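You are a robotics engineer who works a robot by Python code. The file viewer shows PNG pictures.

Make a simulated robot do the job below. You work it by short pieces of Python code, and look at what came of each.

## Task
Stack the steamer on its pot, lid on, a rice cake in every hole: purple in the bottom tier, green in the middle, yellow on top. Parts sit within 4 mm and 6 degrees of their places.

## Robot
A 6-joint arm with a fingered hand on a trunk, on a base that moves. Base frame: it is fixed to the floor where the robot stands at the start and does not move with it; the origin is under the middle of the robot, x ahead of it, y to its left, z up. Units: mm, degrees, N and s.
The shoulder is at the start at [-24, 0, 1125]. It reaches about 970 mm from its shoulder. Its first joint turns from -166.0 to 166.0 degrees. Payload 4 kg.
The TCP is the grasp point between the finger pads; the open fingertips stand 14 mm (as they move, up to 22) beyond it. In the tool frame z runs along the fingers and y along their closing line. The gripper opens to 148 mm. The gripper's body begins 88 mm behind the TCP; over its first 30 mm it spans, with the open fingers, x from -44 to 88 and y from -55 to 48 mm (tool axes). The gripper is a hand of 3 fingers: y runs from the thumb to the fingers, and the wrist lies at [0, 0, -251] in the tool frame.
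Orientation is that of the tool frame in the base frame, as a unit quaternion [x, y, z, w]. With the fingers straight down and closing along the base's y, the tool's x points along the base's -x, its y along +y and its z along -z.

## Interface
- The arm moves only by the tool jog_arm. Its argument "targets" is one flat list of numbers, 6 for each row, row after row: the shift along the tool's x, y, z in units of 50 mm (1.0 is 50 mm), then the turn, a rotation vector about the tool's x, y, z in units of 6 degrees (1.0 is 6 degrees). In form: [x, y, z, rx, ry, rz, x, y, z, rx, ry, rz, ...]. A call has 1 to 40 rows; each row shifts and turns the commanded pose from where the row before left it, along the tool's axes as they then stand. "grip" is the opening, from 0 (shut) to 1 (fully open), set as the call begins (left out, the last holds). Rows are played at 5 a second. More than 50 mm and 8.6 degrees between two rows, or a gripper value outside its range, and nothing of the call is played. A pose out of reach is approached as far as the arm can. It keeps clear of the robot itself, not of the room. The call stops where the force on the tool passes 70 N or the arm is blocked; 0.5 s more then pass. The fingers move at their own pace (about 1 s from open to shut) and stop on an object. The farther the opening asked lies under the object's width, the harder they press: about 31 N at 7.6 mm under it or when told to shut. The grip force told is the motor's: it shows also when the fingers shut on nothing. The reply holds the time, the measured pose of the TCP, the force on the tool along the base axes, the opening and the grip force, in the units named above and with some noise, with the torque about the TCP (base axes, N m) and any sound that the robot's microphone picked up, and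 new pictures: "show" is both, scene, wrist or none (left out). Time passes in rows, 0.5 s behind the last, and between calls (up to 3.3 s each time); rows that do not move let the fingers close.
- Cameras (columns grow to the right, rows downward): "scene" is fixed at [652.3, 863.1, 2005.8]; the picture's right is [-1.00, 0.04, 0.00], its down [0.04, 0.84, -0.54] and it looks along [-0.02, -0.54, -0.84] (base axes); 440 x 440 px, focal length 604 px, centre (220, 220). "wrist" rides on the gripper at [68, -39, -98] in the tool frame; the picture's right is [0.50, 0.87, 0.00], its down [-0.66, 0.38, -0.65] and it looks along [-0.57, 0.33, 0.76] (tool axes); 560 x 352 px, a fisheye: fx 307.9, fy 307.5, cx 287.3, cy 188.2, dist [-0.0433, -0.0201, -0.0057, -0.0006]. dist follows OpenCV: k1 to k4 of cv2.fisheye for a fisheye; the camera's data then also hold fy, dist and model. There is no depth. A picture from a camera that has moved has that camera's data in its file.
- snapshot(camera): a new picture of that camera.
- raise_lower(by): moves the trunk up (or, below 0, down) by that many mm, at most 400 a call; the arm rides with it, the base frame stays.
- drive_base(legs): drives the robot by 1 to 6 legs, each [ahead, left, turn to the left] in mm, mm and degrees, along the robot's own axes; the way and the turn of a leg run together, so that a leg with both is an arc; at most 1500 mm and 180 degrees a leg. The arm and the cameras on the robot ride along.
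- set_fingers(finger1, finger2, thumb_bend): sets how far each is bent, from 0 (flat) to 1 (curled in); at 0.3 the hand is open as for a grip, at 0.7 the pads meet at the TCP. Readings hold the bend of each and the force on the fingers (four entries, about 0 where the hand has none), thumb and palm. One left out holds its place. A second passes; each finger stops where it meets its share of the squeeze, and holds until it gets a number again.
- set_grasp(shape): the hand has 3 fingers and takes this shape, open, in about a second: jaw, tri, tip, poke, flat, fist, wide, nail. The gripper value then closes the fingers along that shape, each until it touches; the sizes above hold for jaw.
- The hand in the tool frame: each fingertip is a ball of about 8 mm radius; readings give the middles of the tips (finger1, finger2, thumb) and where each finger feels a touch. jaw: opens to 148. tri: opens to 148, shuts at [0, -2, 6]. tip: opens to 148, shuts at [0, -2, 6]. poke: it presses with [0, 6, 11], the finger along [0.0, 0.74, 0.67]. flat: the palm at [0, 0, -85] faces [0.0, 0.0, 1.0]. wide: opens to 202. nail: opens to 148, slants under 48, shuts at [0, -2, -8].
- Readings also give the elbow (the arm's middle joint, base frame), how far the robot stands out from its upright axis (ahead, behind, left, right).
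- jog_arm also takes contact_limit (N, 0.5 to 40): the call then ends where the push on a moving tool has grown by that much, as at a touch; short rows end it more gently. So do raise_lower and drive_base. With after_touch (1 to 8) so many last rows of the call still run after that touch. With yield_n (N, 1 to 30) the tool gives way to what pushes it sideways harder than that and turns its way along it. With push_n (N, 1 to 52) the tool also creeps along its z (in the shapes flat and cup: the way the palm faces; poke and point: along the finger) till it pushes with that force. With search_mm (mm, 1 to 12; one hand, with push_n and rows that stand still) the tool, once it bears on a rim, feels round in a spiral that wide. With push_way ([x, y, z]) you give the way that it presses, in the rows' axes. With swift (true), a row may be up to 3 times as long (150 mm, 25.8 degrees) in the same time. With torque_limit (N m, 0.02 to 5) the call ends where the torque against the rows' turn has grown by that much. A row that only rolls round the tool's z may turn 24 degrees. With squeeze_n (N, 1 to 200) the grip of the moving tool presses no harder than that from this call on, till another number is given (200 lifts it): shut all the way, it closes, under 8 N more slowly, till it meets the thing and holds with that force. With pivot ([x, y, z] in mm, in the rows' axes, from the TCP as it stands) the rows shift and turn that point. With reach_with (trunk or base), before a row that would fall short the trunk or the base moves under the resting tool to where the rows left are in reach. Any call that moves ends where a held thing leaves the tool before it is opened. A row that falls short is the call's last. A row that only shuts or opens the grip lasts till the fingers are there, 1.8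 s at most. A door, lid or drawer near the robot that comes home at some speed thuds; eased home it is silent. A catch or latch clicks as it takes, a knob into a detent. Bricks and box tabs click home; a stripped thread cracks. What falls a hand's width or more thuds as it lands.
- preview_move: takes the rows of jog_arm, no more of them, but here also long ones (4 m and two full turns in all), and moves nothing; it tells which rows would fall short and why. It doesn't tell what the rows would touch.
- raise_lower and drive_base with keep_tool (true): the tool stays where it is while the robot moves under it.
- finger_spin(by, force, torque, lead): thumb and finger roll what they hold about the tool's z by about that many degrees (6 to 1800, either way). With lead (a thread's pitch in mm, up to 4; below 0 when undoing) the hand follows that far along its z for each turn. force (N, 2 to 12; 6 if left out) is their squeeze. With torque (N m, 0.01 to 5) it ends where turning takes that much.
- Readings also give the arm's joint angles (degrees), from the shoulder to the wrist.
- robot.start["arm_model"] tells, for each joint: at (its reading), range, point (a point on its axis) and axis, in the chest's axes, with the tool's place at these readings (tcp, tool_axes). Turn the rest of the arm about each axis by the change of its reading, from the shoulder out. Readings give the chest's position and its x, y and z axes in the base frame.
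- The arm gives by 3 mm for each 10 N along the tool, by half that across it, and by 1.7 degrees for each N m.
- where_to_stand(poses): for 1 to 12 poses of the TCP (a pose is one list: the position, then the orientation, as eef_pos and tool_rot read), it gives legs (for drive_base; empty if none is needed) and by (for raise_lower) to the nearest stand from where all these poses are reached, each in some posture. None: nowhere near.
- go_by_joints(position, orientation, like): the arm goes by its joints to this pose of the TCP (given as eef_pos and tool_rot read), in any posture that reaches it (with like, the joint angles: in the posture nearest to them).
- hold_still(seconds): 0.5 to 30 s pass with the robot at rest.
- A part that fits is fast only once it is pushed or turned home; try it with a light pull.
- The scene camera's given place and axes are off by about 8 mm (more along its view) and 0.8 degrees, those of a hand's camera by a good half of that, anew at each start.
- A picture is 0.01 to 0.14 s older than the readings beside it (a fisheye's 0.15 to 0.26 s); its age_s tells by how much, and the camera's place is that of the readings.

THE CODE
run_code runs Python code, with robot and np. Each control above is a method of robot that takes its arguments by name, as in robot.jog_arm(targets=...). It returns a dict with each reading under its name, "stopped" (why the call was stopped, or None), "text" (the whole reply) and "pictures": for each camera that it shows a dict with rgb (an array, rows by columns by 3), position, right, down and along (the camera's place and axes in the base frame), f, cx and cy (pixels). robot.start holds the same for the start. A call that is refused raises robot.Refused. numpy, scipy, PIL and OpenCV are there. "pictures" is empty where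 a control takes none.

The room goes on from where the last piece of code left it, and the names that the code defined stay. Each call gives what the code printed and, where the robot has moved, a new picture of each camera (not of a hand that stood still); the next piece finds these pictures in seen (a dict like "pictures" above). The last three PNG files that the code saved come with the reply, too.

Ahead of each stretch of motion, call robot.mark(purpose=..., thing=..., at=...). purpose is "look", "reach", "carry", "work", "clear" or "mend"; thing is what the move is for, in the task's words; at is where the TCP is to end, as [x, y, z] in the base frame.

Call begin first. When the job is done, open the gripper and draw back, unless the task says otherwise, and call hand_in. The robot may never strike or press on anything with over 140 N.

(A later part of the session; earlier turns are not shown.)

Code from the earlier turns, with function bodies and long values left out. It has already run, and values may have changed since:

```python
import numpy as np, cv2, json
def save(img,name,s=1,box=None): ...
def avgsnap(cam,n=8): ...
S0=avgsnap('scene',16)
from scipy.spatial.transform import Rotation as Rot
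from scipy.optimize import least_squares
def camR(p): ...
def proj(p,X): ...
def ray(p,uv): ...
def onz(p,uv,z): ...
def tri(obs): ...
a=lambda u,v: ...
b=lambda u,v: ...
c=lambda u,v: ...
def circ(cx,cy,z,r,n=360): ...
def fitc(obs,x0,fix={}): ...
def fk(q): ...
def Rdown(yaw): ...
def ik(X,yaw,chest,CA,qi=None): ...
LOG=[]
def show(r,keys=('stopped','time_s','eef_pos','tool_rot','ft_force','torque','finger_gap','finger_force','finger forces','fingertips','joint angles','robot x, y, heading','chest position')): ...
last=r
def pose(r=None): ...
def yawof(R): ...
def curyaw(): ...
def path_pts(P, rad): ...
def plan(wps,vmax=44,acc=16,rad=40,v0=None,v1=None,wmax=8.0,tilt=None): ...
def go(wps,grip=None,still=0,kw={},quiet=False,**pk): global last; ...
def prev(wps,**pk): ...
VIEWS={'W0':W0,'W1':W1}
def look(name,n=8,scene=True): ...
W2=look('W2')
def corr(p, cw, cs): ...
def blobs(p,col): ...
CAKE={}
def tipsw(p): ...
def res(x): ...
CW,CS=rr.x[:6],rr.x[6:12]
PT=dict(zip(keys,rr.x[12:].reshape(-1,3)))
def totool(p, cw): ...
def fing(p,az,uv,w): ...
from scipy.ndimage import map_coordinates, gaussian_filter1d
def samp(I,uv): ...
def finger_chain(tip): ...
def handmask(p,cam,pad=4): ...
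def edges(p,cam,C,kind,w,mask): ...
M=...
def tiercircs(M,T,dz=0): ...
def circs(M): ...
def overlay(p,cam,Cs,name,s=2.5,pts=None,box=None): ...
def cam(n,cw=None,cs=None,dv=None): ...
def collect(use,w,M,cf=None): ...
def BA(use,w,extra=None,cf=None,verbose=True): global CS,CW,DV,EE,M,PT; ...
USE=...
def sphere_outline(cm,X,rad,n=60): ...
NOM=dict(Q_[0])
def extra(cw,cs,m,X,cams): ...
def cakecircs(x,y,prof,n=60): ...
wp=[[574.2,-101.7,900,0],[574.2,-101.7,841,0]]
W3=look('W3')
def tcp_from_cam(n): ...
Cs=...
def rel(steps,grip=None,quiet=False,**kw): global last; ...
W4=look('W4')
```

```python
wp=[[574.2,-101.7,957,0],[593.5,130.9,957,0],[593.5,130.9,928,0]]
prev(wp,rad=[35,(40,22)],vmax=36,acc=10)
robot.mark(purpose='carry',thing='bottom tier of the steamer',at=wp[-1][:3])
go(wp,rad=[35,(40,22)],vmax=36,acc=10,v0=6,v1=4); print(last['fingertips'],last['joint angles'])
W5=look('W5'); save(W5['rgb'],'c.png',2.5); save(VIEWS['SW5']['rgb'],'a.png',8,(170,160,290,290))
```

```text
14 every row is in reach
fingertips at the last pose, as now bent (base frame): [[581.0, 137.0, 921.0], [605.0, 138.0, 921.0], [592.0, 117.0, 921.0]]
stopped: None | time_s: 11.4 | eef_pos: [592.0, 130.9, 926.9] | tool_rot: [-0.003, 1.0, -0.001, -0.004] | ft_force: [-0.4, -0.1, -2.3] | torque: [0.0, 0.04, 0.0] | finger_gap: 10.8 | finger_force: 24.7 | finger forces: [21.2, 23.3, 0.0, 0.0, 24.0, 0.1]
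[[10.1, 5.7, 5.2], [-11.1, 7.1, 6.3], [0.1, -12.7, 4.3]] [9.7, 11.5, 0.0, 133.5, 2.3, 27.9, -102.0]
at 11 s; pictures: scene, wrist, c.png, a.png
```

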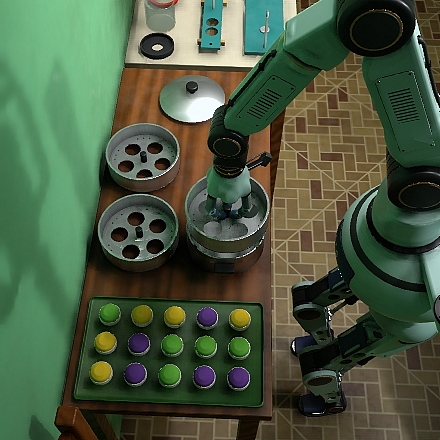

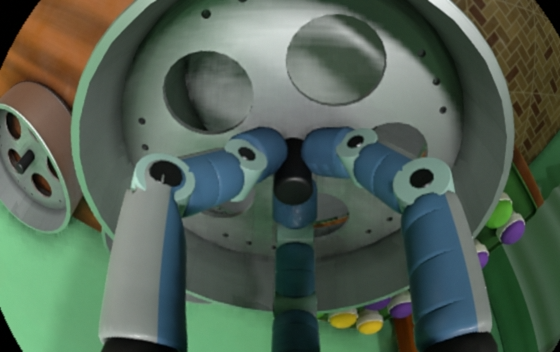

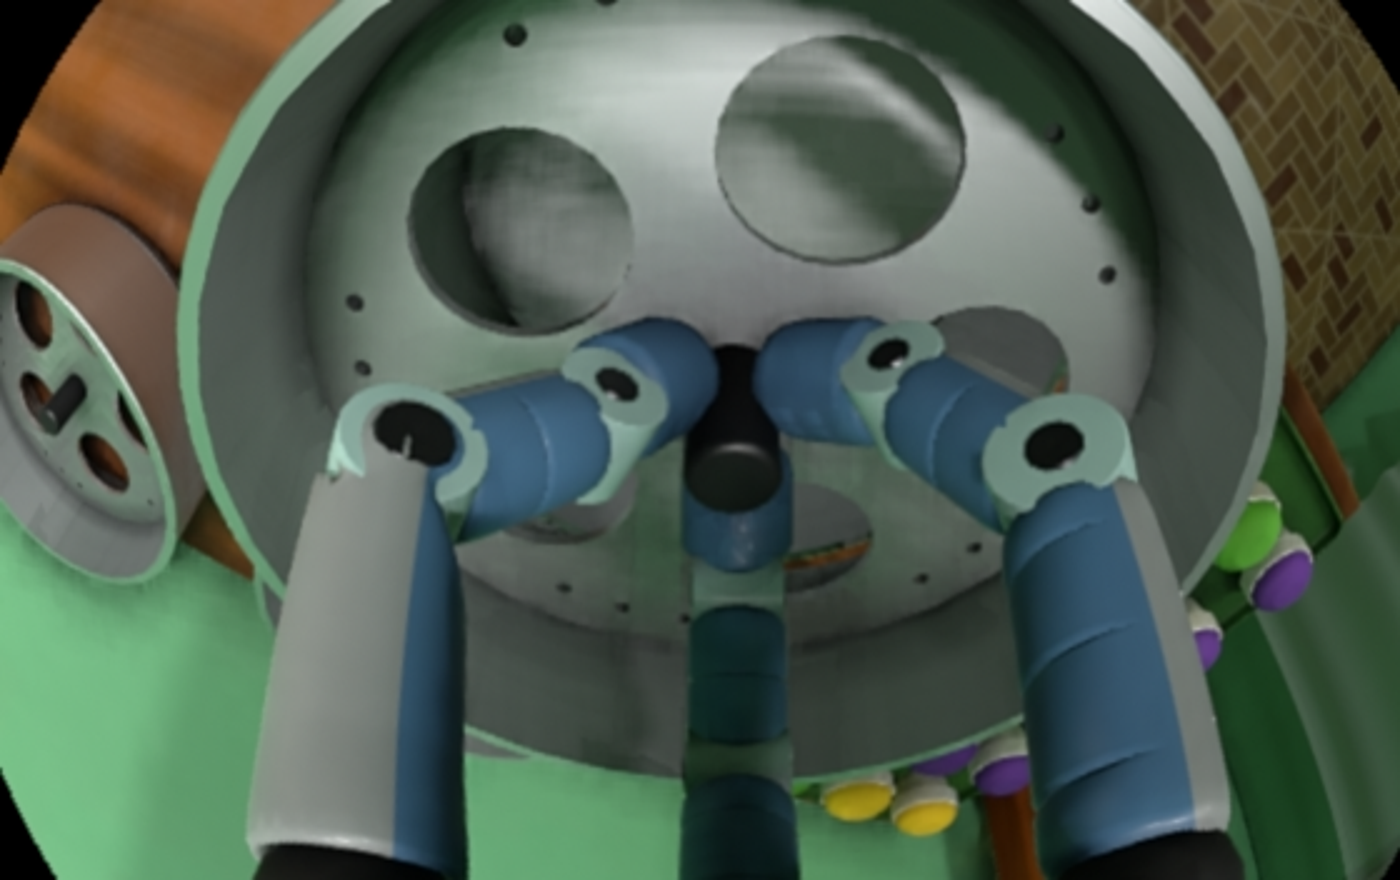

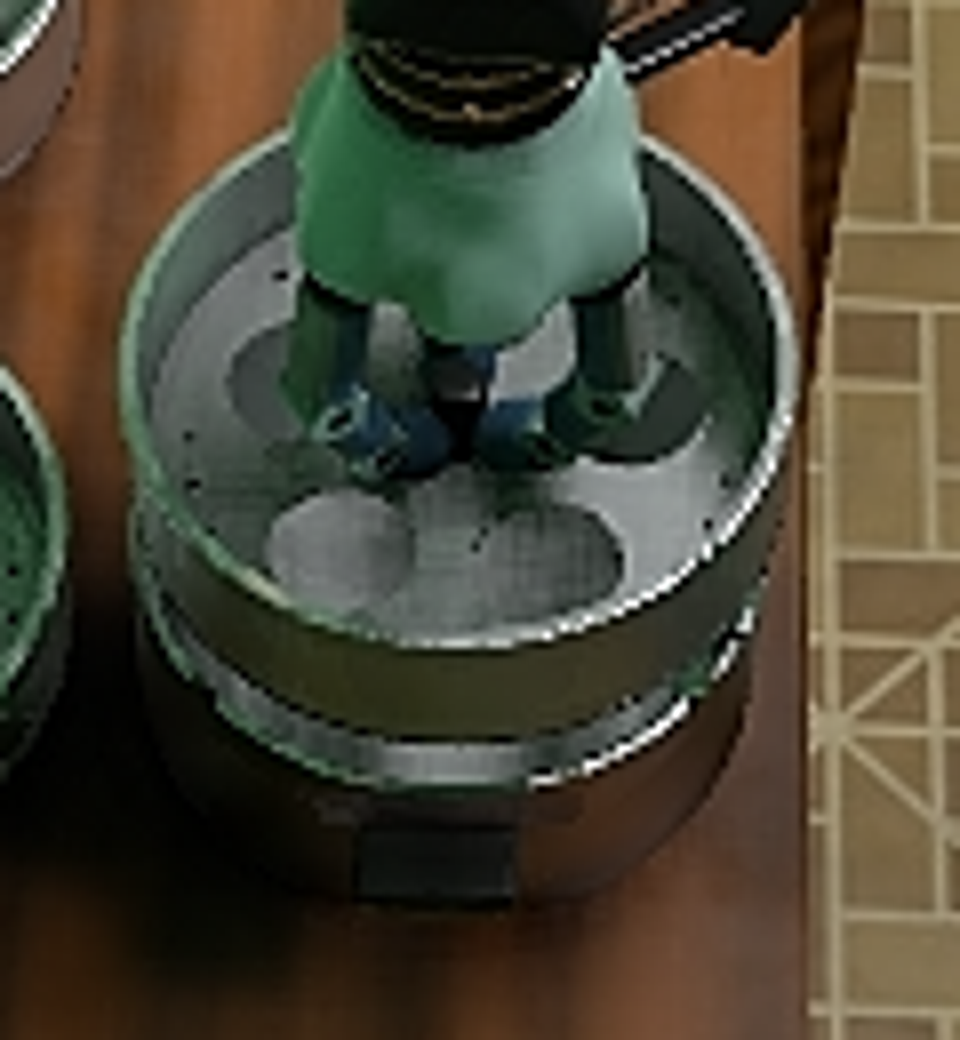

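```python
def tier_model(x,holes=range(5)):
    # x: floor centre xyz, tilt about x, tilt about y, hole angle (deg)
    R=Rot.from_rotvec(np.radians([x[3],x[4],0])); o={}
    for h in holes:
        an=np.radians(x[5]+72*h); o[h]=R.apply(circ(M['Rh']*np.cos(an),M['Rh']*np.sin(an),0,M['rh'],48))+x[:3]
    o['rim']=R.apply(circ(0,0,M['zr']-M['zf'],M['rr'],160))+x[:3]; return o
def edges2(p,cm,C,w,mask):
    # any colour step across the curve
    uv=proj(cm,C); T=np.roll(uv,-1,0)-np.roll(uv,1,0); N=np.c_[T[:,1],-T[:,0]]; N/=np.linalg.norm(N,axis=1)[:,None]
    ts=np.arange(-w-3,w+3.01,.25); I=samp(p['rgb'],uv[:,None]+N[:,None]*ts[None,:,None]); H,W=mask.shape
    s=np.linalg.norm(gaussian_filter1d(I,3,axis=1,order=1),axis=-1)*4; out=[]
    for i,(u,v) in enumerate(uv):
        if not(3<u<W-3 and 3<v<H-3) or mask[int(v),int(u)]: continue
        j=12+int(np.argmax(s[i,12:-12]))
        if j in(12,len(ts)-13) or s[i,j]<7: continue
        out.append((i,uv[i]+N[i]*ts[j],N[i]))
    return out
def rim_mid(p,cm,C,w,mask,half=2.1):
    # bright band of known width
    uv=proj(cm,C); T=np.roll(uv,-1,0)-np.roll(uv,1,0); N=np.c_[T[:,1],-T[:,0]]; N/=np.linalg.norm(N,axis=1)[:,None]
    c0=C.mean(0); er=(C-c0)/np.linalg.norm(C-c0,axis=1)[:,None]
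    hw=np.maximum(np.abs(np.sum((proj(cm,C+er*half)-uv)*N,1)),0.9)
    ts=np.arange(-w-10,w+10.01,.25); I=samp(p['rgb'],uv[:,None]+N[:,None]*ts[None,:,None]); H,W=mask.shape
    g=gaussian_filter1d(I[...,1],2.5,axis=1,order=1)*4; out=[]; tt=np.arange(-w,w+.01,.125)
    for i,(u,v) in enumerate(uv):
        if not(5<u<W-5 and 5<v<H-5) or mask[int(v),int(u)]: continue
        A=np.interp(tt-hw[i],ts,g[i]); B=-np.interp(tt+hw[i],ts,g[i]); s=np.sqrt(np.maximum(A,0)*np.maximum(B,0)); j=int(np.argmax(s))
        if j in(0,len(tt)-1) or s[j]<4: continue
        out.append((i,uv[i]+N[i]*tt[j],N[i]))
    return out
def fit_tier(names,x0,prior=(20,20,20,3,3,10),holes=range(5),ws=(6,3,2),cams=None,sceneholes=False):
    x=np.array(x0,float); x0=np.array(x0,float); cams=cams or {n:cam(n) for n in names}; masks={n:handmask(VIEWS[n],cams[n],3) for n in names}
    for w in ws:
        C=tier_model(x,holes); E=[]
        for n in names:
            p=VIEWS[n]; fish=p.get('model')=='fisheye'
            for k,P in C.items():
                if k!='rim' and not fish and not sceneholes: continue
                ww=w if fish else min(w,2.5)
                e=rim_mid(p,cams[n],P,ww,masks[n]) if k=='rim' else edges2(p,cams[n],P,ww,masks[n])
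                if k!='rim':
                    c0=C['rim'].mean(0); d=cams[n]['position']-P; Xr=P+d*((c0[2]-P[:,2])/d[:,2])[:,None]
                    ok=np.hypot(Xr[:,0]-c0[0],Xr[:,1]-c0[1])<M['rr']-6; e=[t for t in e if ok[t[0]]]
                if len(e)>3: E.append((n,k,np.array([t[0] for t in e]),np.array([t[1] for t in e]),np.array([t[2] for t in e])))
        def res(x):
            C=tier_model(x,holes)
            return np.concatenate([np.sum((proj(cams[n],C[k][idx])-uv)*N,1)/0.6 for n,k,idx,uv,N in E]+[(x-x0)/prior])
        rr=least_squares(res,x,loss='soft_l1'); x=rr.x
    print(names,'tier',x,'rms px',round(0.6*np.sqrt(np.mean(rr.fun**2)),2),len(rr.fun)); return x
xa=fit_tier(['W4'],[574.7,-102.7,819,0,0,261.2])
xb=fit_tier(['W5'],[592.5,130.5,907,0,0,261.2])
xs=fit_tier(['SW5'],[592.5,130.5,xb[2],xb[3],xb[4],261.2],prior=(20,20,.05,.05,.05,1))
xs0=fit_tier(['S0'],[574.7,-102.7,819,0,0,261.2],prior=(20,20,.05,.05,.05,1))
xp=fit_tier(['S0'],[593.5,130.9,M['Pz']-38.8,0,0,261.2],prior=(20,20,.05,.05,.05,1))
Cs=list(tier_model(xb).values())+[v[0] for k,v in circs(M).items() if k[0] in('P','FR')]+[circ(*PT[k][:2],833,22.3,40) for k in CAKE]
overlay(W5,cam('W5'),Cs,'c.png'); overlay(VIEWS['SW5'],cam('SW5'),Cs,'a.png',8,box=(170,160,290,290))
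```

```text
['W4'] tier [ 574.7  -101.99  819.02    0.42   -0.08  261.02] rms px 0.9 210
['W5'] tier [594.4  130.5  910.65  -0.33   1.32 261.43] rms px 0.94 179
['SW5'] tier [592.87 130.29 910.65  -0.32   1.32 261.2 ] rms px 0.35 112
['S0'] tier [ 574.38 -102.92  819.      0.02   -0.01  261.2 ] rms px 0.27 164
['S0'] tier [593.28 131.17 835.11   1.45  -0.04 261.2 ] rms px 1.5 161
at 11 s; pictures: c.png, a.png
```

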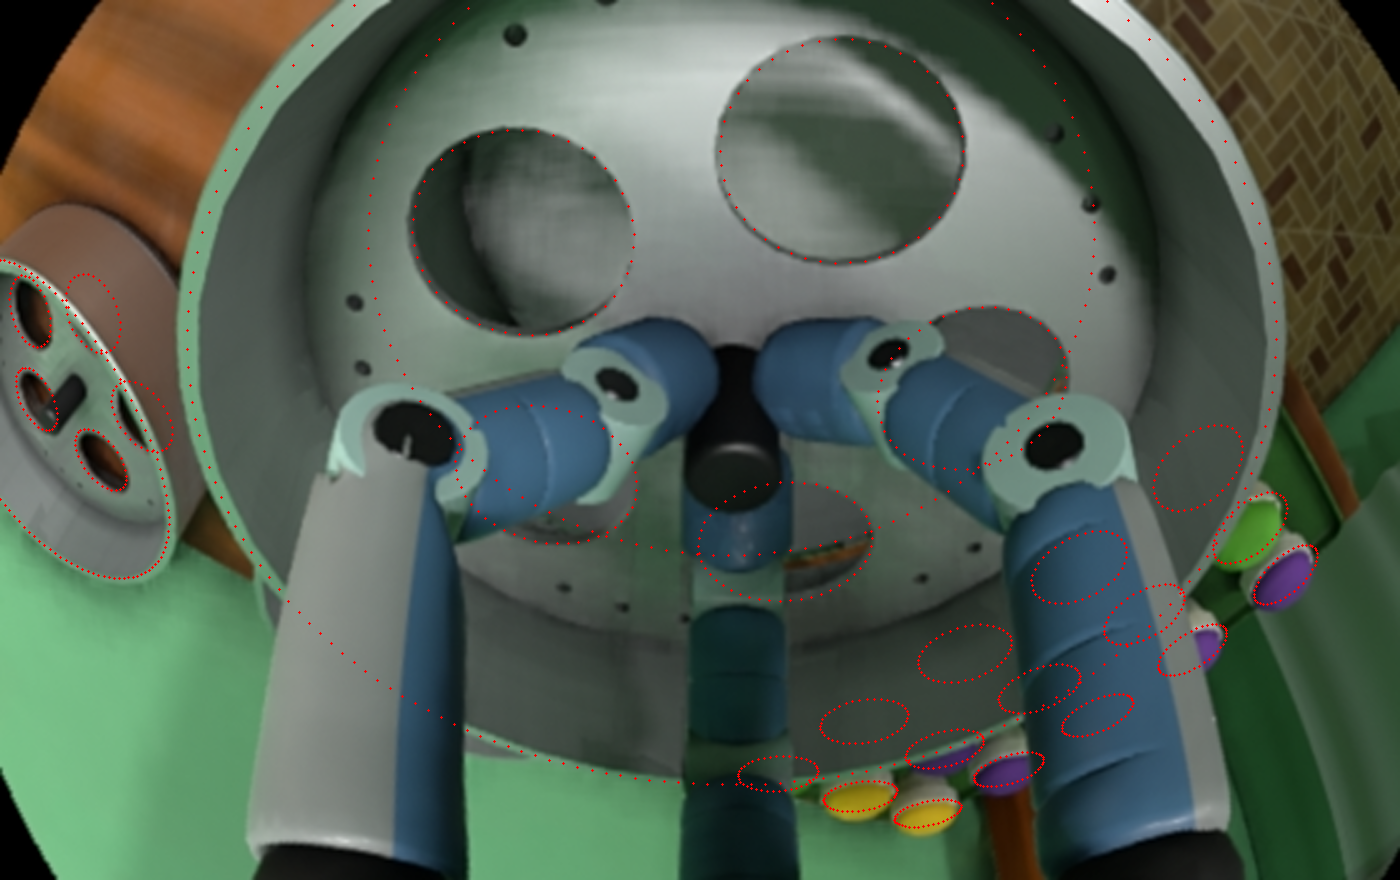

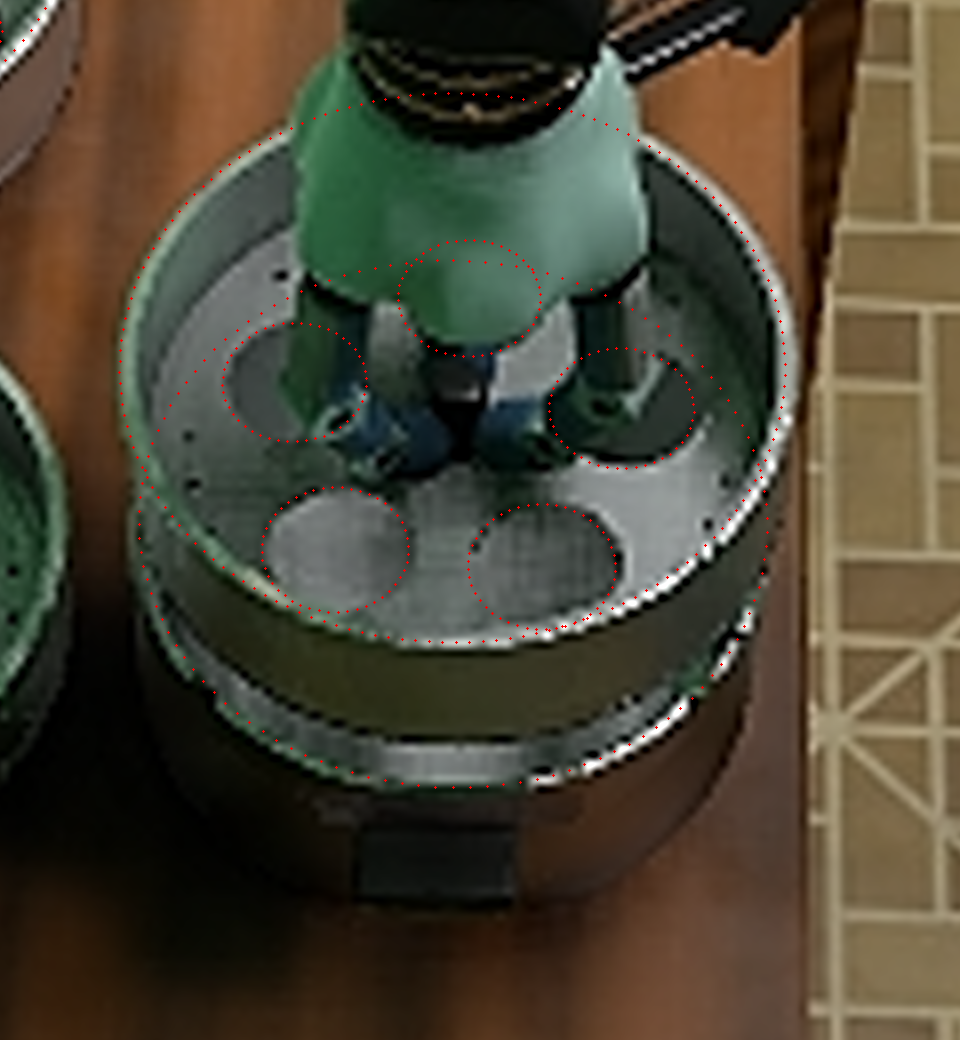

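```python
robot.mark(purpose='carry',thing='bottom tier of the steamer',at=[593,131,903])
rel([[0.3,0.6,-4],[0,0,-4],[0,0,-4]]+[[0,0,-2]]*12,contact_limit=4); print(last['text'])
W6=look('W6'); save(W6['rgb'],'c.png',2.5); save(VIEWS['SW6']['rgb'],'a.png',8,(170,160,290,290))
xb=fit_tier(['W6'],[593.5,131,last['eef_pos'][2]-18,0,0,261.2])
xs=fit_tier(['SW6'],[593.5,131,xb[2],0,0,261.2],prior=(20,20,.05,2,2,1))
```

```text
stopped: stopped in row 8: the force on the tool changed by as much as was asked; the commanded pose now lies on the row's line, as far along as the tool got | time_s: 13.5 | eef_pos: [593.4, 131.1, 909.9] | tool_rot: [-0.003, 1.0, -0.001, -0.004] | ft_force: [0.2, 0.5, -2.3] | torque: [0.0, 0.02, 0.02] | finger_gap: 10.9 | finger_force: 24.6 | finger forces: [21.3, 24.2, 0.0, 0.0, 24.8, 0.1] | fingertips: [[10.1, 5.7, 5.2], [-11.1, 7.1, 6.3], [0.1, -12.7, 4.3]]
time_s: 13.5
eef_pos: [593.4, 131.1, 909.9]
tool_rot: [-0.003, 1.0, -0.001, -0.004]
ft_force: [0.2, 0.5, -2.3]
torque: [0.0, 0.02, 0.02]
finger_gap: 10.9
finger_force: 24.6
shape: jaw
bend: [0.69, 0.67, 0.67]
finger forces: [21.3, 24.2, 0.0, 0.0, 24.8, 0.1]
fingertips: [[10.1, 5.7, 5.2], [-11.1, 7.1, 6.3], [0.1, -12.7, 4.3]]
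touch: [[5.7, 3.4, 4.5], [-8.7, 4.5, 6.0], [0.1, -7.6, 4.9]]
joint angles: [9.4, 14.2, 0.0, 134.0, 2.5, 24.7, -102.0]
elbow: [421.2, 169.6, 1458.4]
joints allow a turn about the tool's z of: [270.0, -70.0]
trunk travel left (down, up): [-275.0, 42.0]
robot x, y, heading: [271.5, 188.8, 0.1]
stands out: [375.0, 278.0, 354.0, 260.0]
chest position: [218.9, 188.5, 1129.4]
chest axes: [[0.9912, 0.0, -0.1324], [0.0, 1.0, 0.0], [0.1324, 0.0, 0.9912]]
stopped in row 8: the force on the tool changed by as much as was asked; the commanded pose now lies on the row's line, as far along as the tool got
['W6'] tier [594.08 131.14 892.09  -0.31   1.59 261.16] rms px 0.92 192
['SW6'] tier [593.27 133.3  892.09   0.68   1.36 261.2 ] rms px 0.29 112
at 13 s; pictures: scene, wrist, c.png, a.png
```

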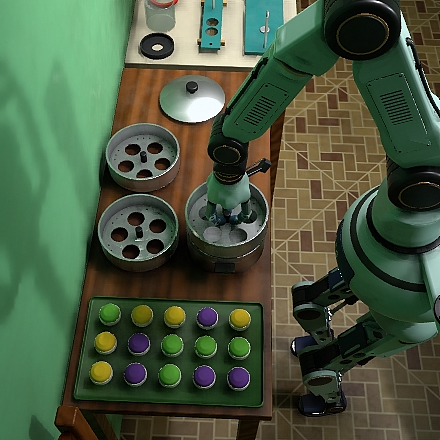

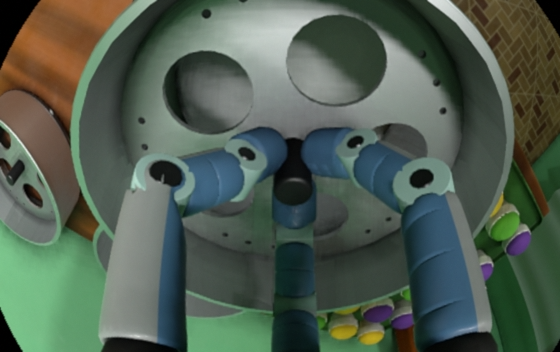

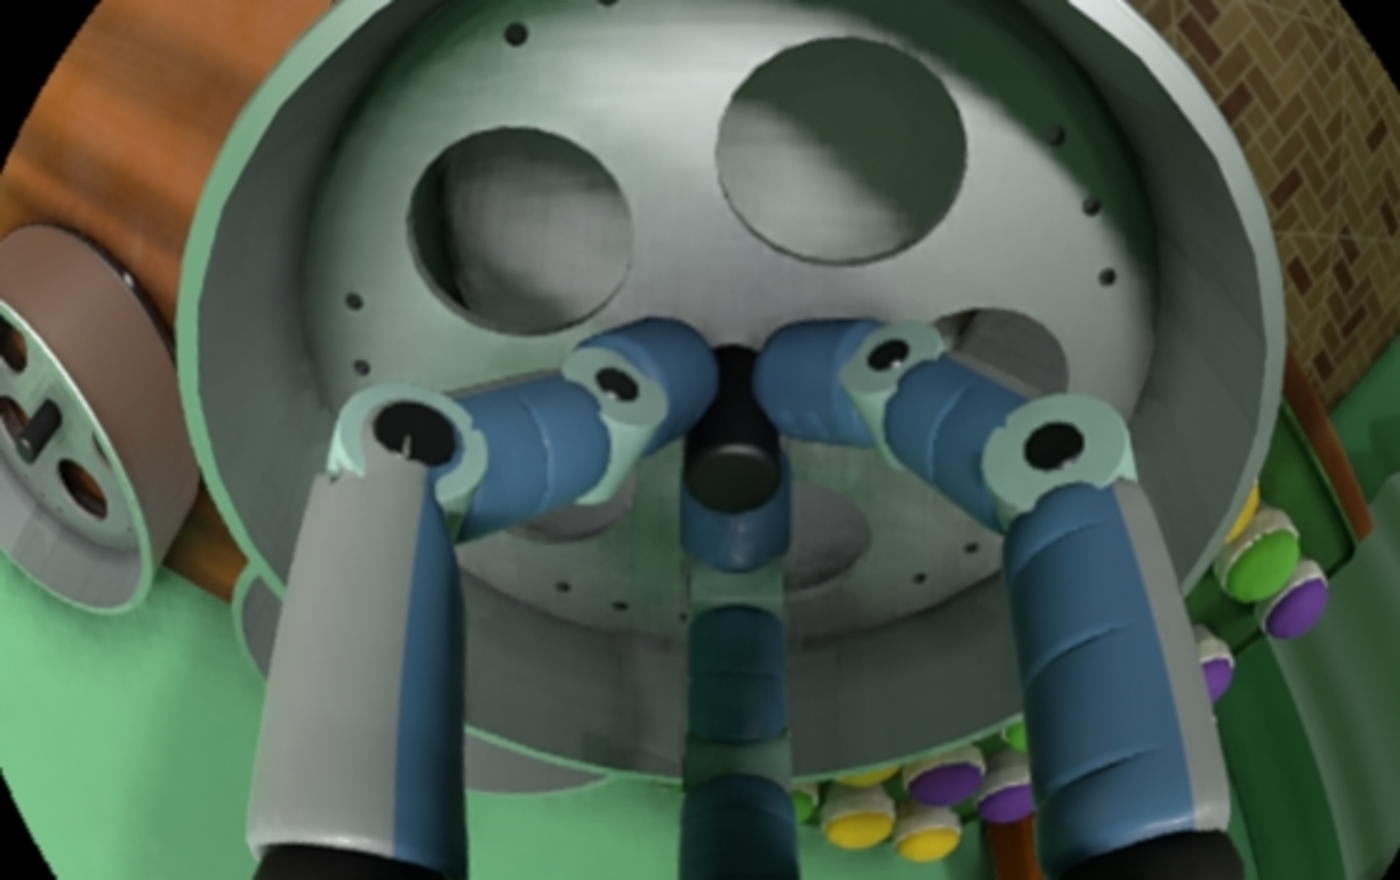

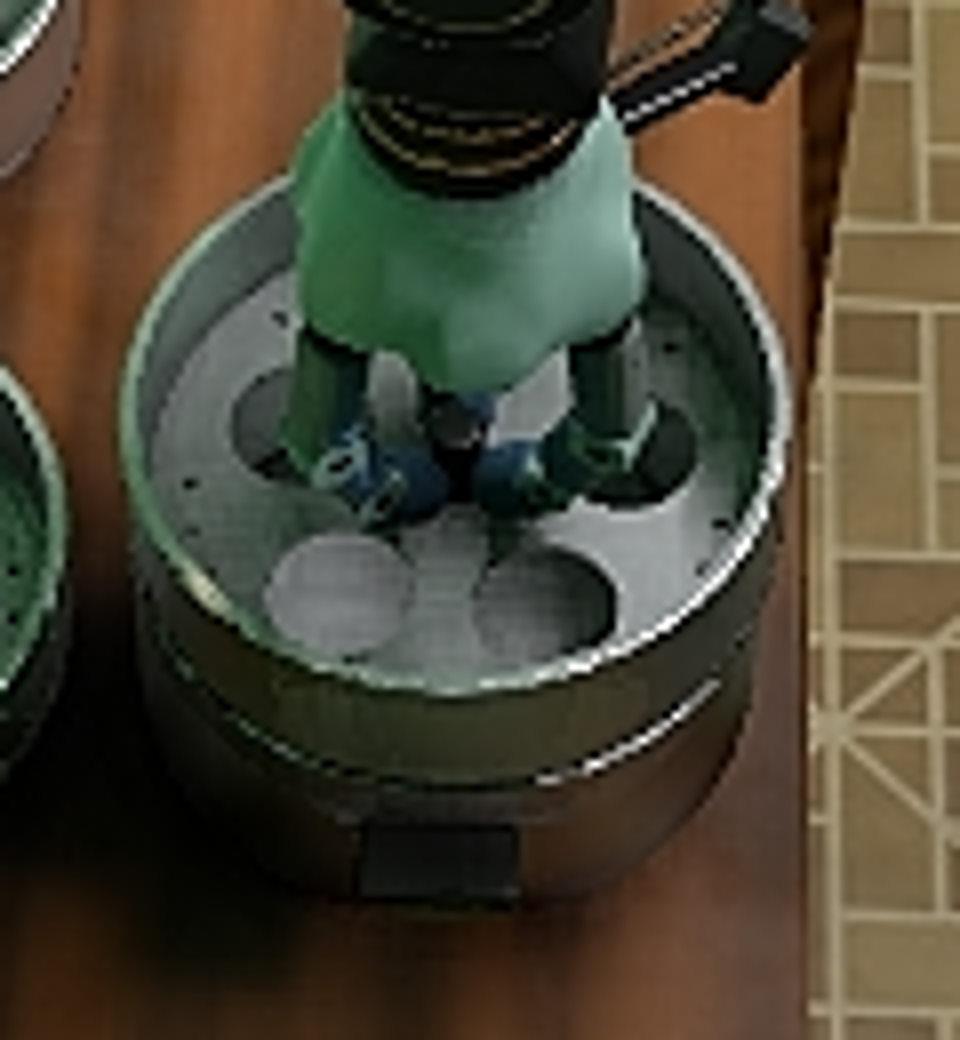

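```python
def bright(p,g=0.6):
    q=dict(p); q['rgb']=255*(np.clip(p['rgb'],0,255)/255)**g; return q
def tc(T,zs,n=50): return [circ(M[T+'x'],M[T+'y'],z,r,n) for z,r in zs]
overlay(bright(W6),cam('W6'),tc('FR',[(858,88.5),(806,88),(798,84)]),'a.png',7,box=(0,70,110,250))
overlay(bright(S0),cam('S0'),tc('FL',[(858,88.5),(806,88),(798,84)],40)+tc('P',[(798,88)],40),'b.png',7,box=(90,185,280,290))
overlay(bright(W2),cam('W2'),tc('FL',[(858,88.5),(806,88),(798,84)],40)+tc('FR',[(858,88.5),(806,88),(798,84)],40)+tc('P',[(798,88)],40),'c.png',5,box=(230,80,520,260))
```

```text
at 13 s; pictures: a.png, b.png, c.png
```

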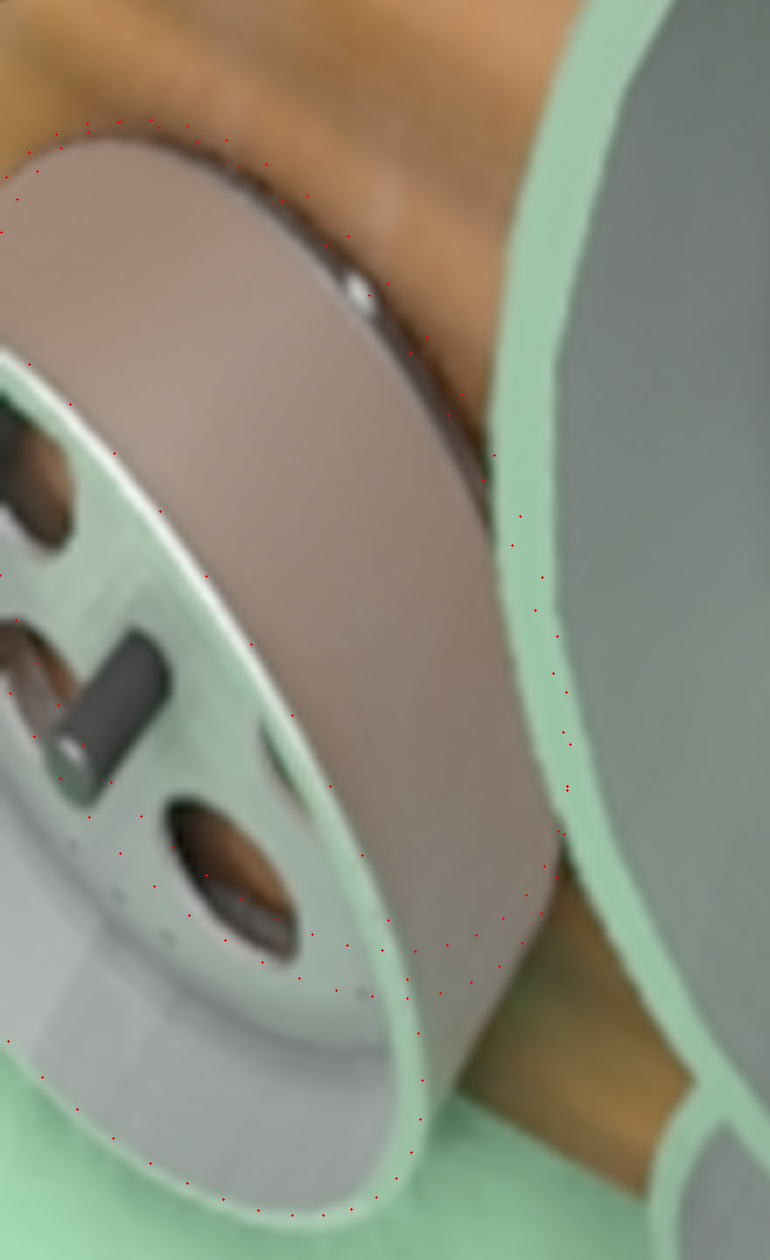

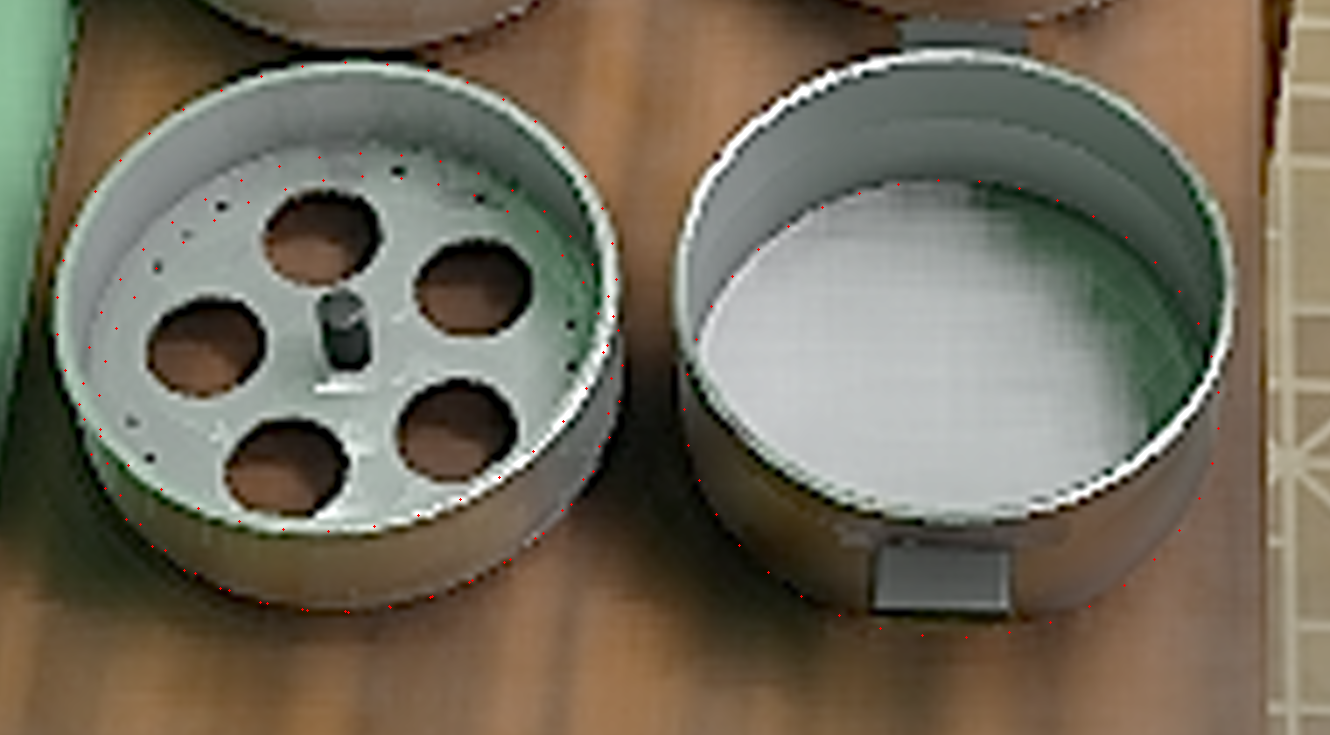

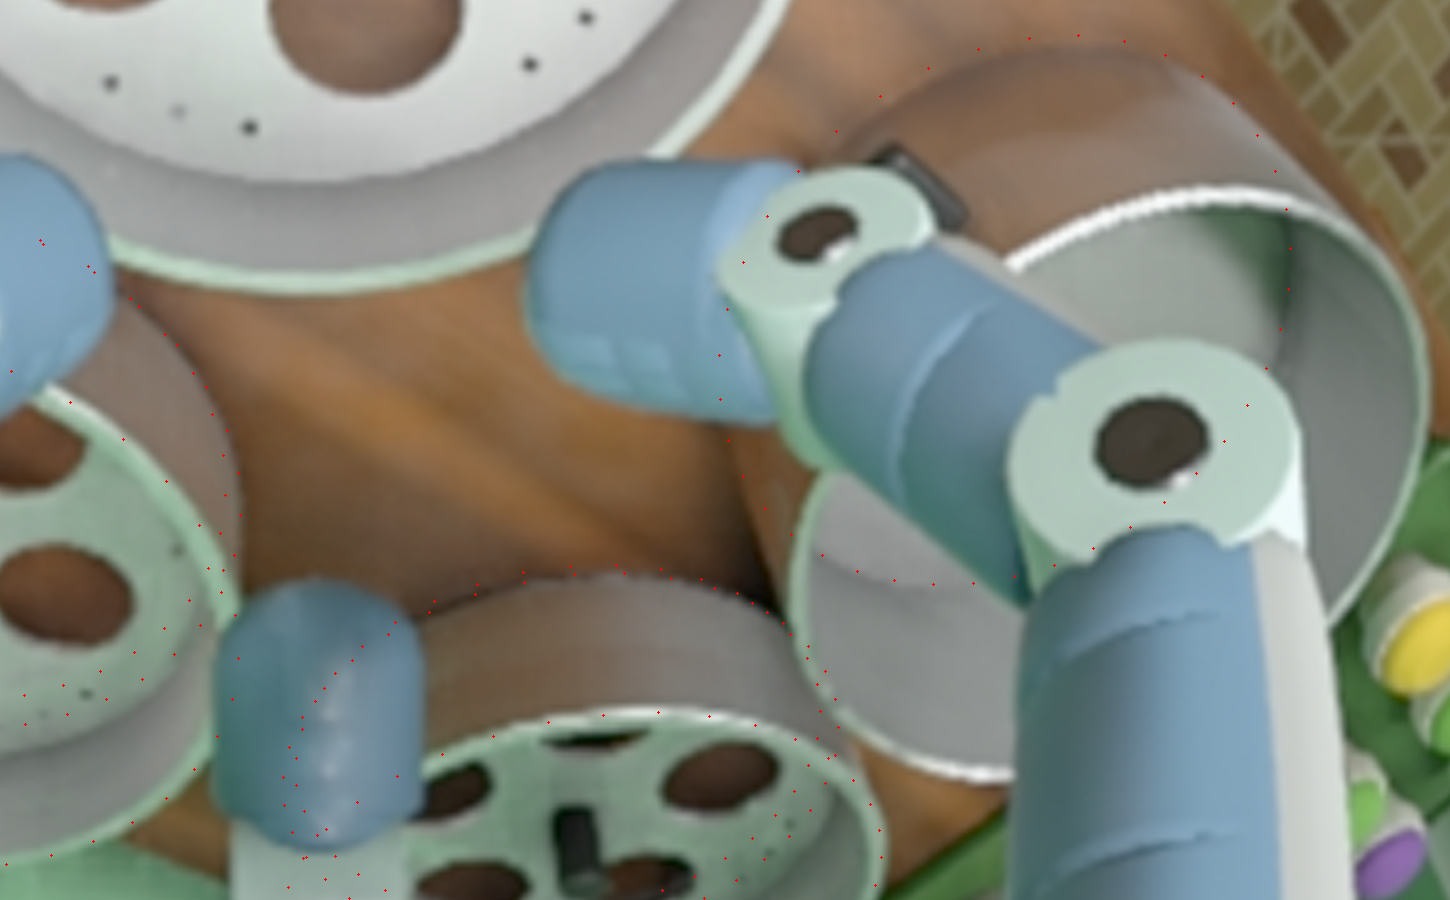

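```python
robot.mark(purpose='work',thing='bottom tier of the steamer',at=[593.4,131,905])
rel([[0,0,-1.5]]*7,contact_limit=9); print(last.get('sound'))
W7=look('W7'); save(bright(VIEWS['SW7'])['rgb'],'a.png',8,(170,160,290,290))
xb=fit_tier(['W7'],[593.5,131,last['eef_pos'][2]-18,0,0,261.2])
xs=fit_tier(['SW7'],[593.5,131,xb[2],0,0,261.2],prior=(20,.05,20,2,2,1))
```

```text
stopped: stopped in row 6: the force on the tool changed by as much as was asked; the commanded pose now lies on the row's line, as far along as the tool got | time_s: 15.2 | eef_pos: [592.1, 130.9, 905.1] | tool_rot: [-0.003, 1.0, -0.002, 0.0] | ft_force: [0.1, 0.4, -0.8] | torque: [0.03, -0.07, 0.0] | finger_gap: 11.6 | finger_force: 25.1 | finger forces: [21.7, 25.2, 0.1, 0.0, 25.8, 0.1] | fingertips: [[10.1, 5.7, 5.2], [-10.0, 5.8, 6.1], [0.1, -12.7, 4.3]]
None
['W7'] tier [594.5  131.07 888.07  -0.1   -0.47 260.84] rms px 0.95 188
['SW7'] tier [593.01 131.   886.11   0.94  -0.5  261.2 ] rms px 0.29 110
at 15 s; pictures: scene, wrist, a.png
```

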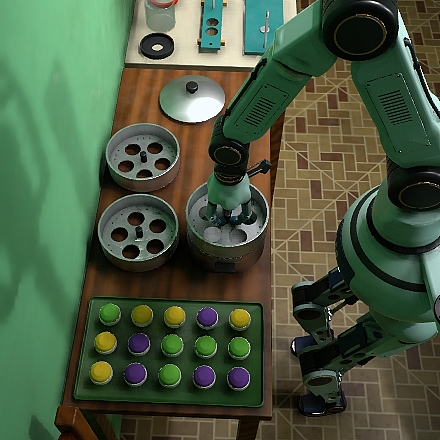

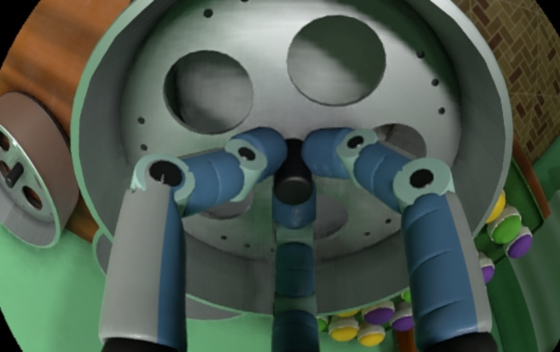

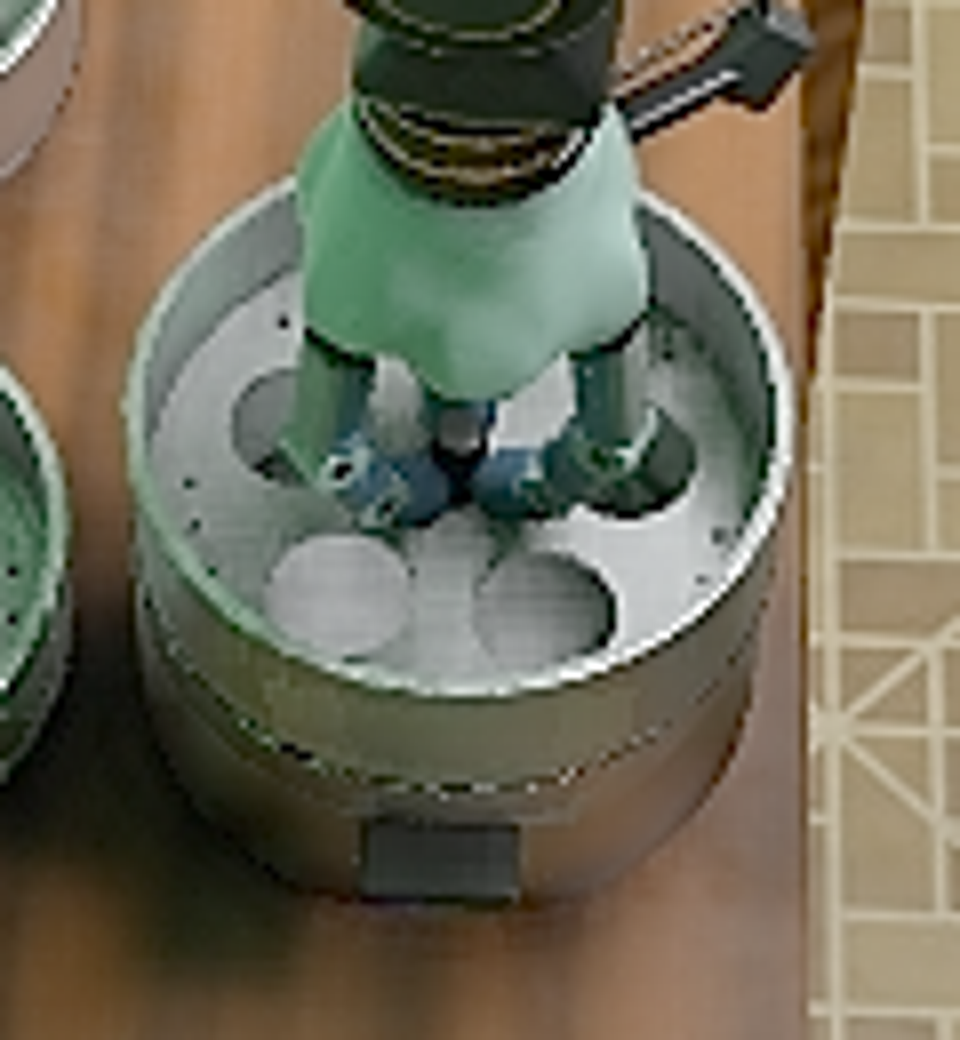

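```python
qT=corr(NOM,CW,CS)
for n,D in [('W1',{-90:[(266,240),(227,405)],30:[(1203,248),(1257,415)]}),('W2',{-90:[(520,345),(311,406)],30:[(983,317),(1151,420)]}),('W3',{-90:[(543,351),(337,415)],30:[(968,320),(1133,424)]}),('W4',{-90:[(613,377),(417,432)],30:[(896,349),(1058,444)]})]:
    for az,l in D.items():
        tip=np.array(VIEWS[n]['state']['fingertips'][2 if az==-90 else 0]); t=np.array([np.hypot(*tip[:2]),tip[2]])
        J=[fing(qT,az,c(*x),8.8) for x in l]; print(n,az,t,J,np.linalg.norm(J[0]-t).round(1),np.linalg.norm(J[0]-J[1]).round(1))
def chain(r_,az):
    er=np.array([np.cos(np.radians(az)),np.sin(np.radians(az)),0])
    dj=(np.interp(r_,[8,30,82],[24,42,77]),np.interp(r_,[8,30,82],[-6,-11,-15])); mj=(np.interp(r_,[8,30,55,82],[47,56,63,65]),np.interp(r_,[8,30,82],[-33,-40,-46]))
    N=[er*r_+[0,0,-6],er*dj[0]+[0,0,-dj[1]],er*mj[0]+[0,0,-mj[1]],er*38+[0,0,100]]   # base axes, z up, from the TCP
    P=[];Rr=[]
    for (A,B),(r1,r2) in zip(zip(N[:-1],N[1:]),[(8,9.5),(9,9),(9.5,9.5)]):
        for f in np.linspace(0,1,9): P.append(A+(B-A)*f); Rr.append(r1+(r2-r1)*f)
    return np.array(P),np.array(Rr)
def hand(yaw,rs):
    # finger1 at base azimuth 150+yaw, finger2 30+yaw, thumb 270+yaw
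    L=[chain(r_,az+yaw) for r_,az in zip(rs,[150,30,270])]; return np.vstack([l[0] for l in L]),np.concatenate([l[1] for l in L])
def d_rev(P,cxy,prof):
    # distance to a solid of revolution with outline prof [(r,z)...]
    q=np.c_[np.hypot(P[:,0]-cxy[0],P[:,1]-cxy[1]),P[:,2]]; prof=np.array(prof,float); d=np.full(len(P),1e9)
    for A,B in zip(prof[:-1],prof[1:]):
        t=np.clip((q-A)@(B-A)/((B-A)@(B-A)),0,1); d=np.minimum(d,np.linalg.norm(q-A-t[:,None]*(B-A),axis=1))
    from matplotlib.path import Path
    return np.where(Path(prof).contains_points(q),-d,d)
try:
    import matplotlib
except Exception:
    def d_rev(P,cxy,prof):
        q=np.c_[np.hypot(P[:,0]-cxy[0],P[:,1]-cxy[1]),P[:,2]]; ct=np.array(prof,np.float32).reshape(-1,1,2)
        return -np.array([cv2.pointPolygonTest(ct,(float(u),float(v)),True) for u,v in q])
cakeprof=lambda z:[(-5,z-19),(12,z-19),(18,z),(22.3,z),(22.3,z+12),(18,z+18),(11,z+22),(-5,z+22)]
def tier_clear(tcp,yaw,rs,filled,a0=0):
    P,Rr=hand(yaw,rs); P=P+tcp; o={}
    o['wall']=(d_rev(P,(0,0),[(84,-90),(88.7,-90),(88.7,39),(84.3,39)])-Rr).min()
    o['post']=(d_rev(P,(0,0),[(-5,-5),(7.3,-5),(7.3,27),(-5,27)])-Rr).min()
    o['cakes']=min([99]+[(d_rev(P,46.7*np.array([np.cos(np.radians(a0+72*h)),np.sin(np.radians(a0+72*h))]),cakeprof(0))-Rr).min() for h in filled])
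    return {k:round(float(v),1) for k,v in o.items()}
print('three fingers')
for al in [0,10,20,30]: print(al,tier_clear([46.7,0,16],150+al,[32,32,32],[1,2,3,4]))
print('two-finger pinch')
for r_ in [35,38,40]:
    print(r_,'axis inside',tier_clear([29.2,0,16],150,[r_,70,r_],[1,4]),'axis outside',tier_clear([64.2,0,16],-30,[r_,70,r_],[1,2,3,4]))
print('release post',tier_clear([0,0,20],0,[40,70,40],[]))
```

```text
W1 -90 [82.8  7. ] [array([ 77.47, -17.  ]), array([ 65.96, -46.56])] 24.6 31.7
W1 30 [82.14  6.2 ] [array([ 77.26, -16.17]), array([ 66.14, -47.33])] 22.9 33.1
W2 -90 [30.1  6.1] [array([ 38.74, -15.6 ]), array([ 57.73, -41.57])] 23.4 32.2
W2 30 [29.05  6.4 ] [array([ 43.17, -10.61]), array([ 54.84, -41.38])] 22.1 32.9
W3 -90 [26.  6.] [array([ 35.57, -14.68]), array([ 54.66, -41.19])] 22.8 32.7
W3 30 [25.9  6. ] [array([41.06, -9.81]), array([ 52.74, -40.81])] 21.9 33.1
W4 -90 [14.   5.5] [array([ 25.33, -13.43]), array([ 45.9 , -38.62])] 22.1 32.5
W4 30 [12.71  6.5 ] [array([29.96, -9.23]), array([ 43.94, -38.99])] 23.3 32.9
three fingers
0 {'wall': -7.0, 'post': -11.3, 'cakes': 13.9}
10 {'wall': -9.9, 'post': -8.3, 'cakes': 7.9}
20 {'wall': -10.9, 'post': -0.8, 'cakes': 2.1}
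30 {'wall': -11.2, 'post': 6.7, 'cakes': -3.1}
two-finger pinch
35 axis inside {'wall': 4.9, 'post': 23.1, 'cakes': 4.9} axis outside {'wall': 16.6, 'post': 40.1, 'cakes': 2.3}
38 axis inside {'wall': 3.7, 'post': 23.1, 'cakes': 5.4} axis outside {'wall': 16.2, 'post': 40.5, 'cakes': 0.6}
40 axis inside {'wall': 2.9, 'post': 23.1, 'cakes': 5.8} axis outside {'wall': 15.9, 'post': 40.8, 'cakes': -0.5}
release post {'wall': 5.9, 'post': 24.7, 'cakes': 99.0}
at 15 s; pictures: none, as the robot has not moved
```

```python
for k in CAKE: CAKE[k]['X']=PT[k].copy(); CAKE[k]['on']=True
E_=17.5; ZB=821.; ZG=836.5   # pinch offset, band's foot on the tray, TCP height for the grip
def camdir(yaw): return np.array([np.cos(np.radians(210+yaw)),np.sin(np.radians(210+yaw))])
def walld(P): return ((931.3-P[:,0])+(P[:,1]-490)*0.0850)*0.9964
STACK=[925.]; TIERS_ON=['FL','FR']
def tray_clear(k,yaw,rs=(40,70,40),gone=()):
    tcp=np.r_[CAKE[k]['X'][:2]-E_*camdir(yaw),ZG]; P,Rr=hand(yaw,rs); P=P+tcp
    B=np.array([np.r_[tcp[:2]+80*camdir(yaw),ZG+110],tcp+[0,0,110],tcp+[0,0,250]]); Pb=np.vstack([P,B]); Rb=np.r_[Rr,26,52,62]
    o=[(d_rev(P,CAKE[j]['X'][:2],cakeprof(ZB))-Rr).min() for j in CAKE if j!=k and CAKE[j]['on'] and j not in gone]+[50]
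    w=(walld(Pb)-Rb).min()
    s=min([(d_rev(Pb,(593.5,131),[(-5,790),(89,790),(89,STACK[0]),(-5,STACK[0])])-Rb).min(),(d_rev(Pb,(600,225),[(-5,840),(30,840),(30,865),(-5,865)])-Rb).min()])
    return min(o),w,s
def windows(k,gone=(),m=4):
    ys=np.arange(-200,90,5); ok=[(lambda t:t[0]>m and t[1]>10 and t[2]>12)(tray_clear(k,y,gone=gone)) for y in ys]; out=[]; s=None
    for y,o in zip(list(ys)+[90],ok+[False]):
        if o and s is None: s=y
        if not o and s is not None: out.append((int(s),int(y-5))); s=None
    return out
for k in CAKE:
    if CAKE[k]['col']=='p': print(k,CAKE[k]['X'],windows(k))
```

```text
(0, 1) [641.7  330.51 833.26] [(-180, -170), (-95, -70), (80, 80)]
(1, 3) [782.31 382.54 833.45] [(30, 30), (80, 80)]
(2, 0) [584.42 462.02 833.41] [(-190, -150), (-105, -100), (0, 40), (85, 85)]
(2, 1) [652.1  456.23 833.38] [(-150, -150), (0, 30), (80, 85)]
(2, 3) [787.53 444.88 833.34] [(0, 30), (80, 85)]
at 15 s; pictures: none, as the robot has not moved
```

```python
import itertools, functools
YS=np.arange(-200,86,3)
@functools.lru_cache(None)
def pair_clear(k,j):
    out=[]
    for y in YS:
        tcp=np.r_[CAKE[k]['X'][:2]-E_*camdir(y),ZG]; P,Rr=hand(y,(40,70,40)); out.append((d_rev(P+tcp,CAKE[j]['X'][:2],cakeprof(ZB))-Rr).min())
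    return np.array(out)
def env_ok(k):
    return np.array([(lambda t:t[1]>10 and t[2]>12)(tray_clear(k,y,gone=list(CAKE))) for y in YS])
def clear_curve(k,gone):
    L=[pair_clear(k,j) for j in CAKE if j!=k and CAKE[j]['on'] and j not in gone and abs(j[0]-k[0])<=2 and abs(j[1]-k[1])<=2]
    return np.min(L+[np.full(len(YS),30.)],0)
def wrapyaw(y,lo=-205,hi=66):
    y=(y-lo)%360+lo; return y if y<=hi else None
def plan_tier(col,a0,y0,y1):
    ks=[k for k in CAKE if CAKE[k]['col']==col and CAKE[k]['on']]; env={k:env_ok(k) for k in ks}; best=(1e9,)
    for order in itertools.permutations(ks):
        pen=[np.where(env[k],np.maximum(0,7-clear_curve(k,order[:i]))**2*8,1e6) for i,k in enumerate(order)]
        for f in range(5):
            for first in [(f,(f+1)%5),((f+1)%5,f)]:
                for rest in itertools.permutations([(f+2)%5,(f+3)%5,(f+4)%5]):
                    hs=first+rest; py=[wrapyaw(a0+72*h-210+(0 if i<2 else 180)) for i,h in enumerate(hs)]
                    if None in py: continue
                    cost=max(0,abs(py[-1]-y1)-40); prevy=y0; ch=[]
                    for i in range(5):
                        d1,d2=np.abs(YS-prevy),np.abs(YS-py[i]); cst=pen[i]+d1+d2+2*np.maximum(0,d1-85)+2*np.maximum(0,d2-85); j=int(np.argmin(cst)); cost+=cst[j]; ch.append(int(YS[j])); prevy=py[i]
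                    if cost<best[0]: best=(cost,order,hs,ch,py)
    _,order,hs,ch,py=best; out=[]
    for i in range(5):
        cl=clear_curve(order[i],order[:i])[list(YS).index(ch[i])]
        out.append(dict(k=order[i],yaw=ch[i],h=hs[i],pyaw=round(py[i],1),inside=i<2,clear=round(float(cl),1))); print(out[-1])
    return out
PL=plan_tier('p',260.9,0,0)
```

```text
{'k': (2, 3), 'yaw': 4, 'h': 4, 'pyaw': -21.1, 'inside': True, 'clear': 6.4}
{'k': (1, 3), 'yaw': -56, 'h': 3, 'pyaw': -93.1, 'inside': True, 'clear': 3.6}
{'k': (2, 0), 'yaw': -101, 'h': 0, 'pyaw': -129.1, 'inside': False, 'clear': 6.4}
{'k': (0, 1), 'yaw': -92, 'h': 1, 'pyaw': -57.1, 'inside': False, 'clear': 7.1}
{'k': (2, 1), 'yaw': 7, 'h': 2, 'pyaw': 14.9, 'inside': False, 'clear': 8.4}
at 15 s; pictures: none, as the robot has not moved
```

```python
def fingers(**kw):
    global last
    last=robot.set_fingers(**kw); LOG.append(last); show(last,('stopped','time_s','eef_pos','ft_force','finger_gap','finger_force','bend','finger forces','fingertips','touch','sound')); return last
robot.mark(purpose='clear',thing='bottom tier of the steamer',at=list(last['eef_pos']))
fingers(finger1=0.527,finger2=0.365,thumb_bend=0.527)
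W8=look('W8'); 
T1=fit_tier(['W8'],[593.5,131,886,0,0,260.9]); xs=fit_tier(['SW8'],[593.5,131,886,0,0,260.9],prior=(20,.05,20,2,2,1))
overlay(W8,cam('W8'),list(tier_model(T1).values()),'c.png'); save(bright(VIEWS['SW8'])['rgb'],'a.png',8,(170,160,290,290))
```

```text
stopped: None | time_s: 16.5 | eef_pos: [592.0, 130.8, 904.7] | ft_force: [0.3, -0.3, 0.3] | finger_gap: 54.4 | finger_force: 0.2 | bend: [0.53, 0.44, 0.52] | finger forces: [0.1, 0.0, 0.0, 0.1, 0.0, 0.1] | fingertips: [[33.9, 19.8, 4.5], [-46.6, 27.4, 9.8], [-0.8, -40.2, 5.8]]
['W8'] tier [595.21 130.62 888.08  -0.    -0.14 259.82] rms px 0.84 199
['SW8'] tier [593.4  131.   886.52   1.09  -0.36 260.9 ] rms px 0.3 113
at 16 s; pictures: scene, wrist, c.png, a.png
```

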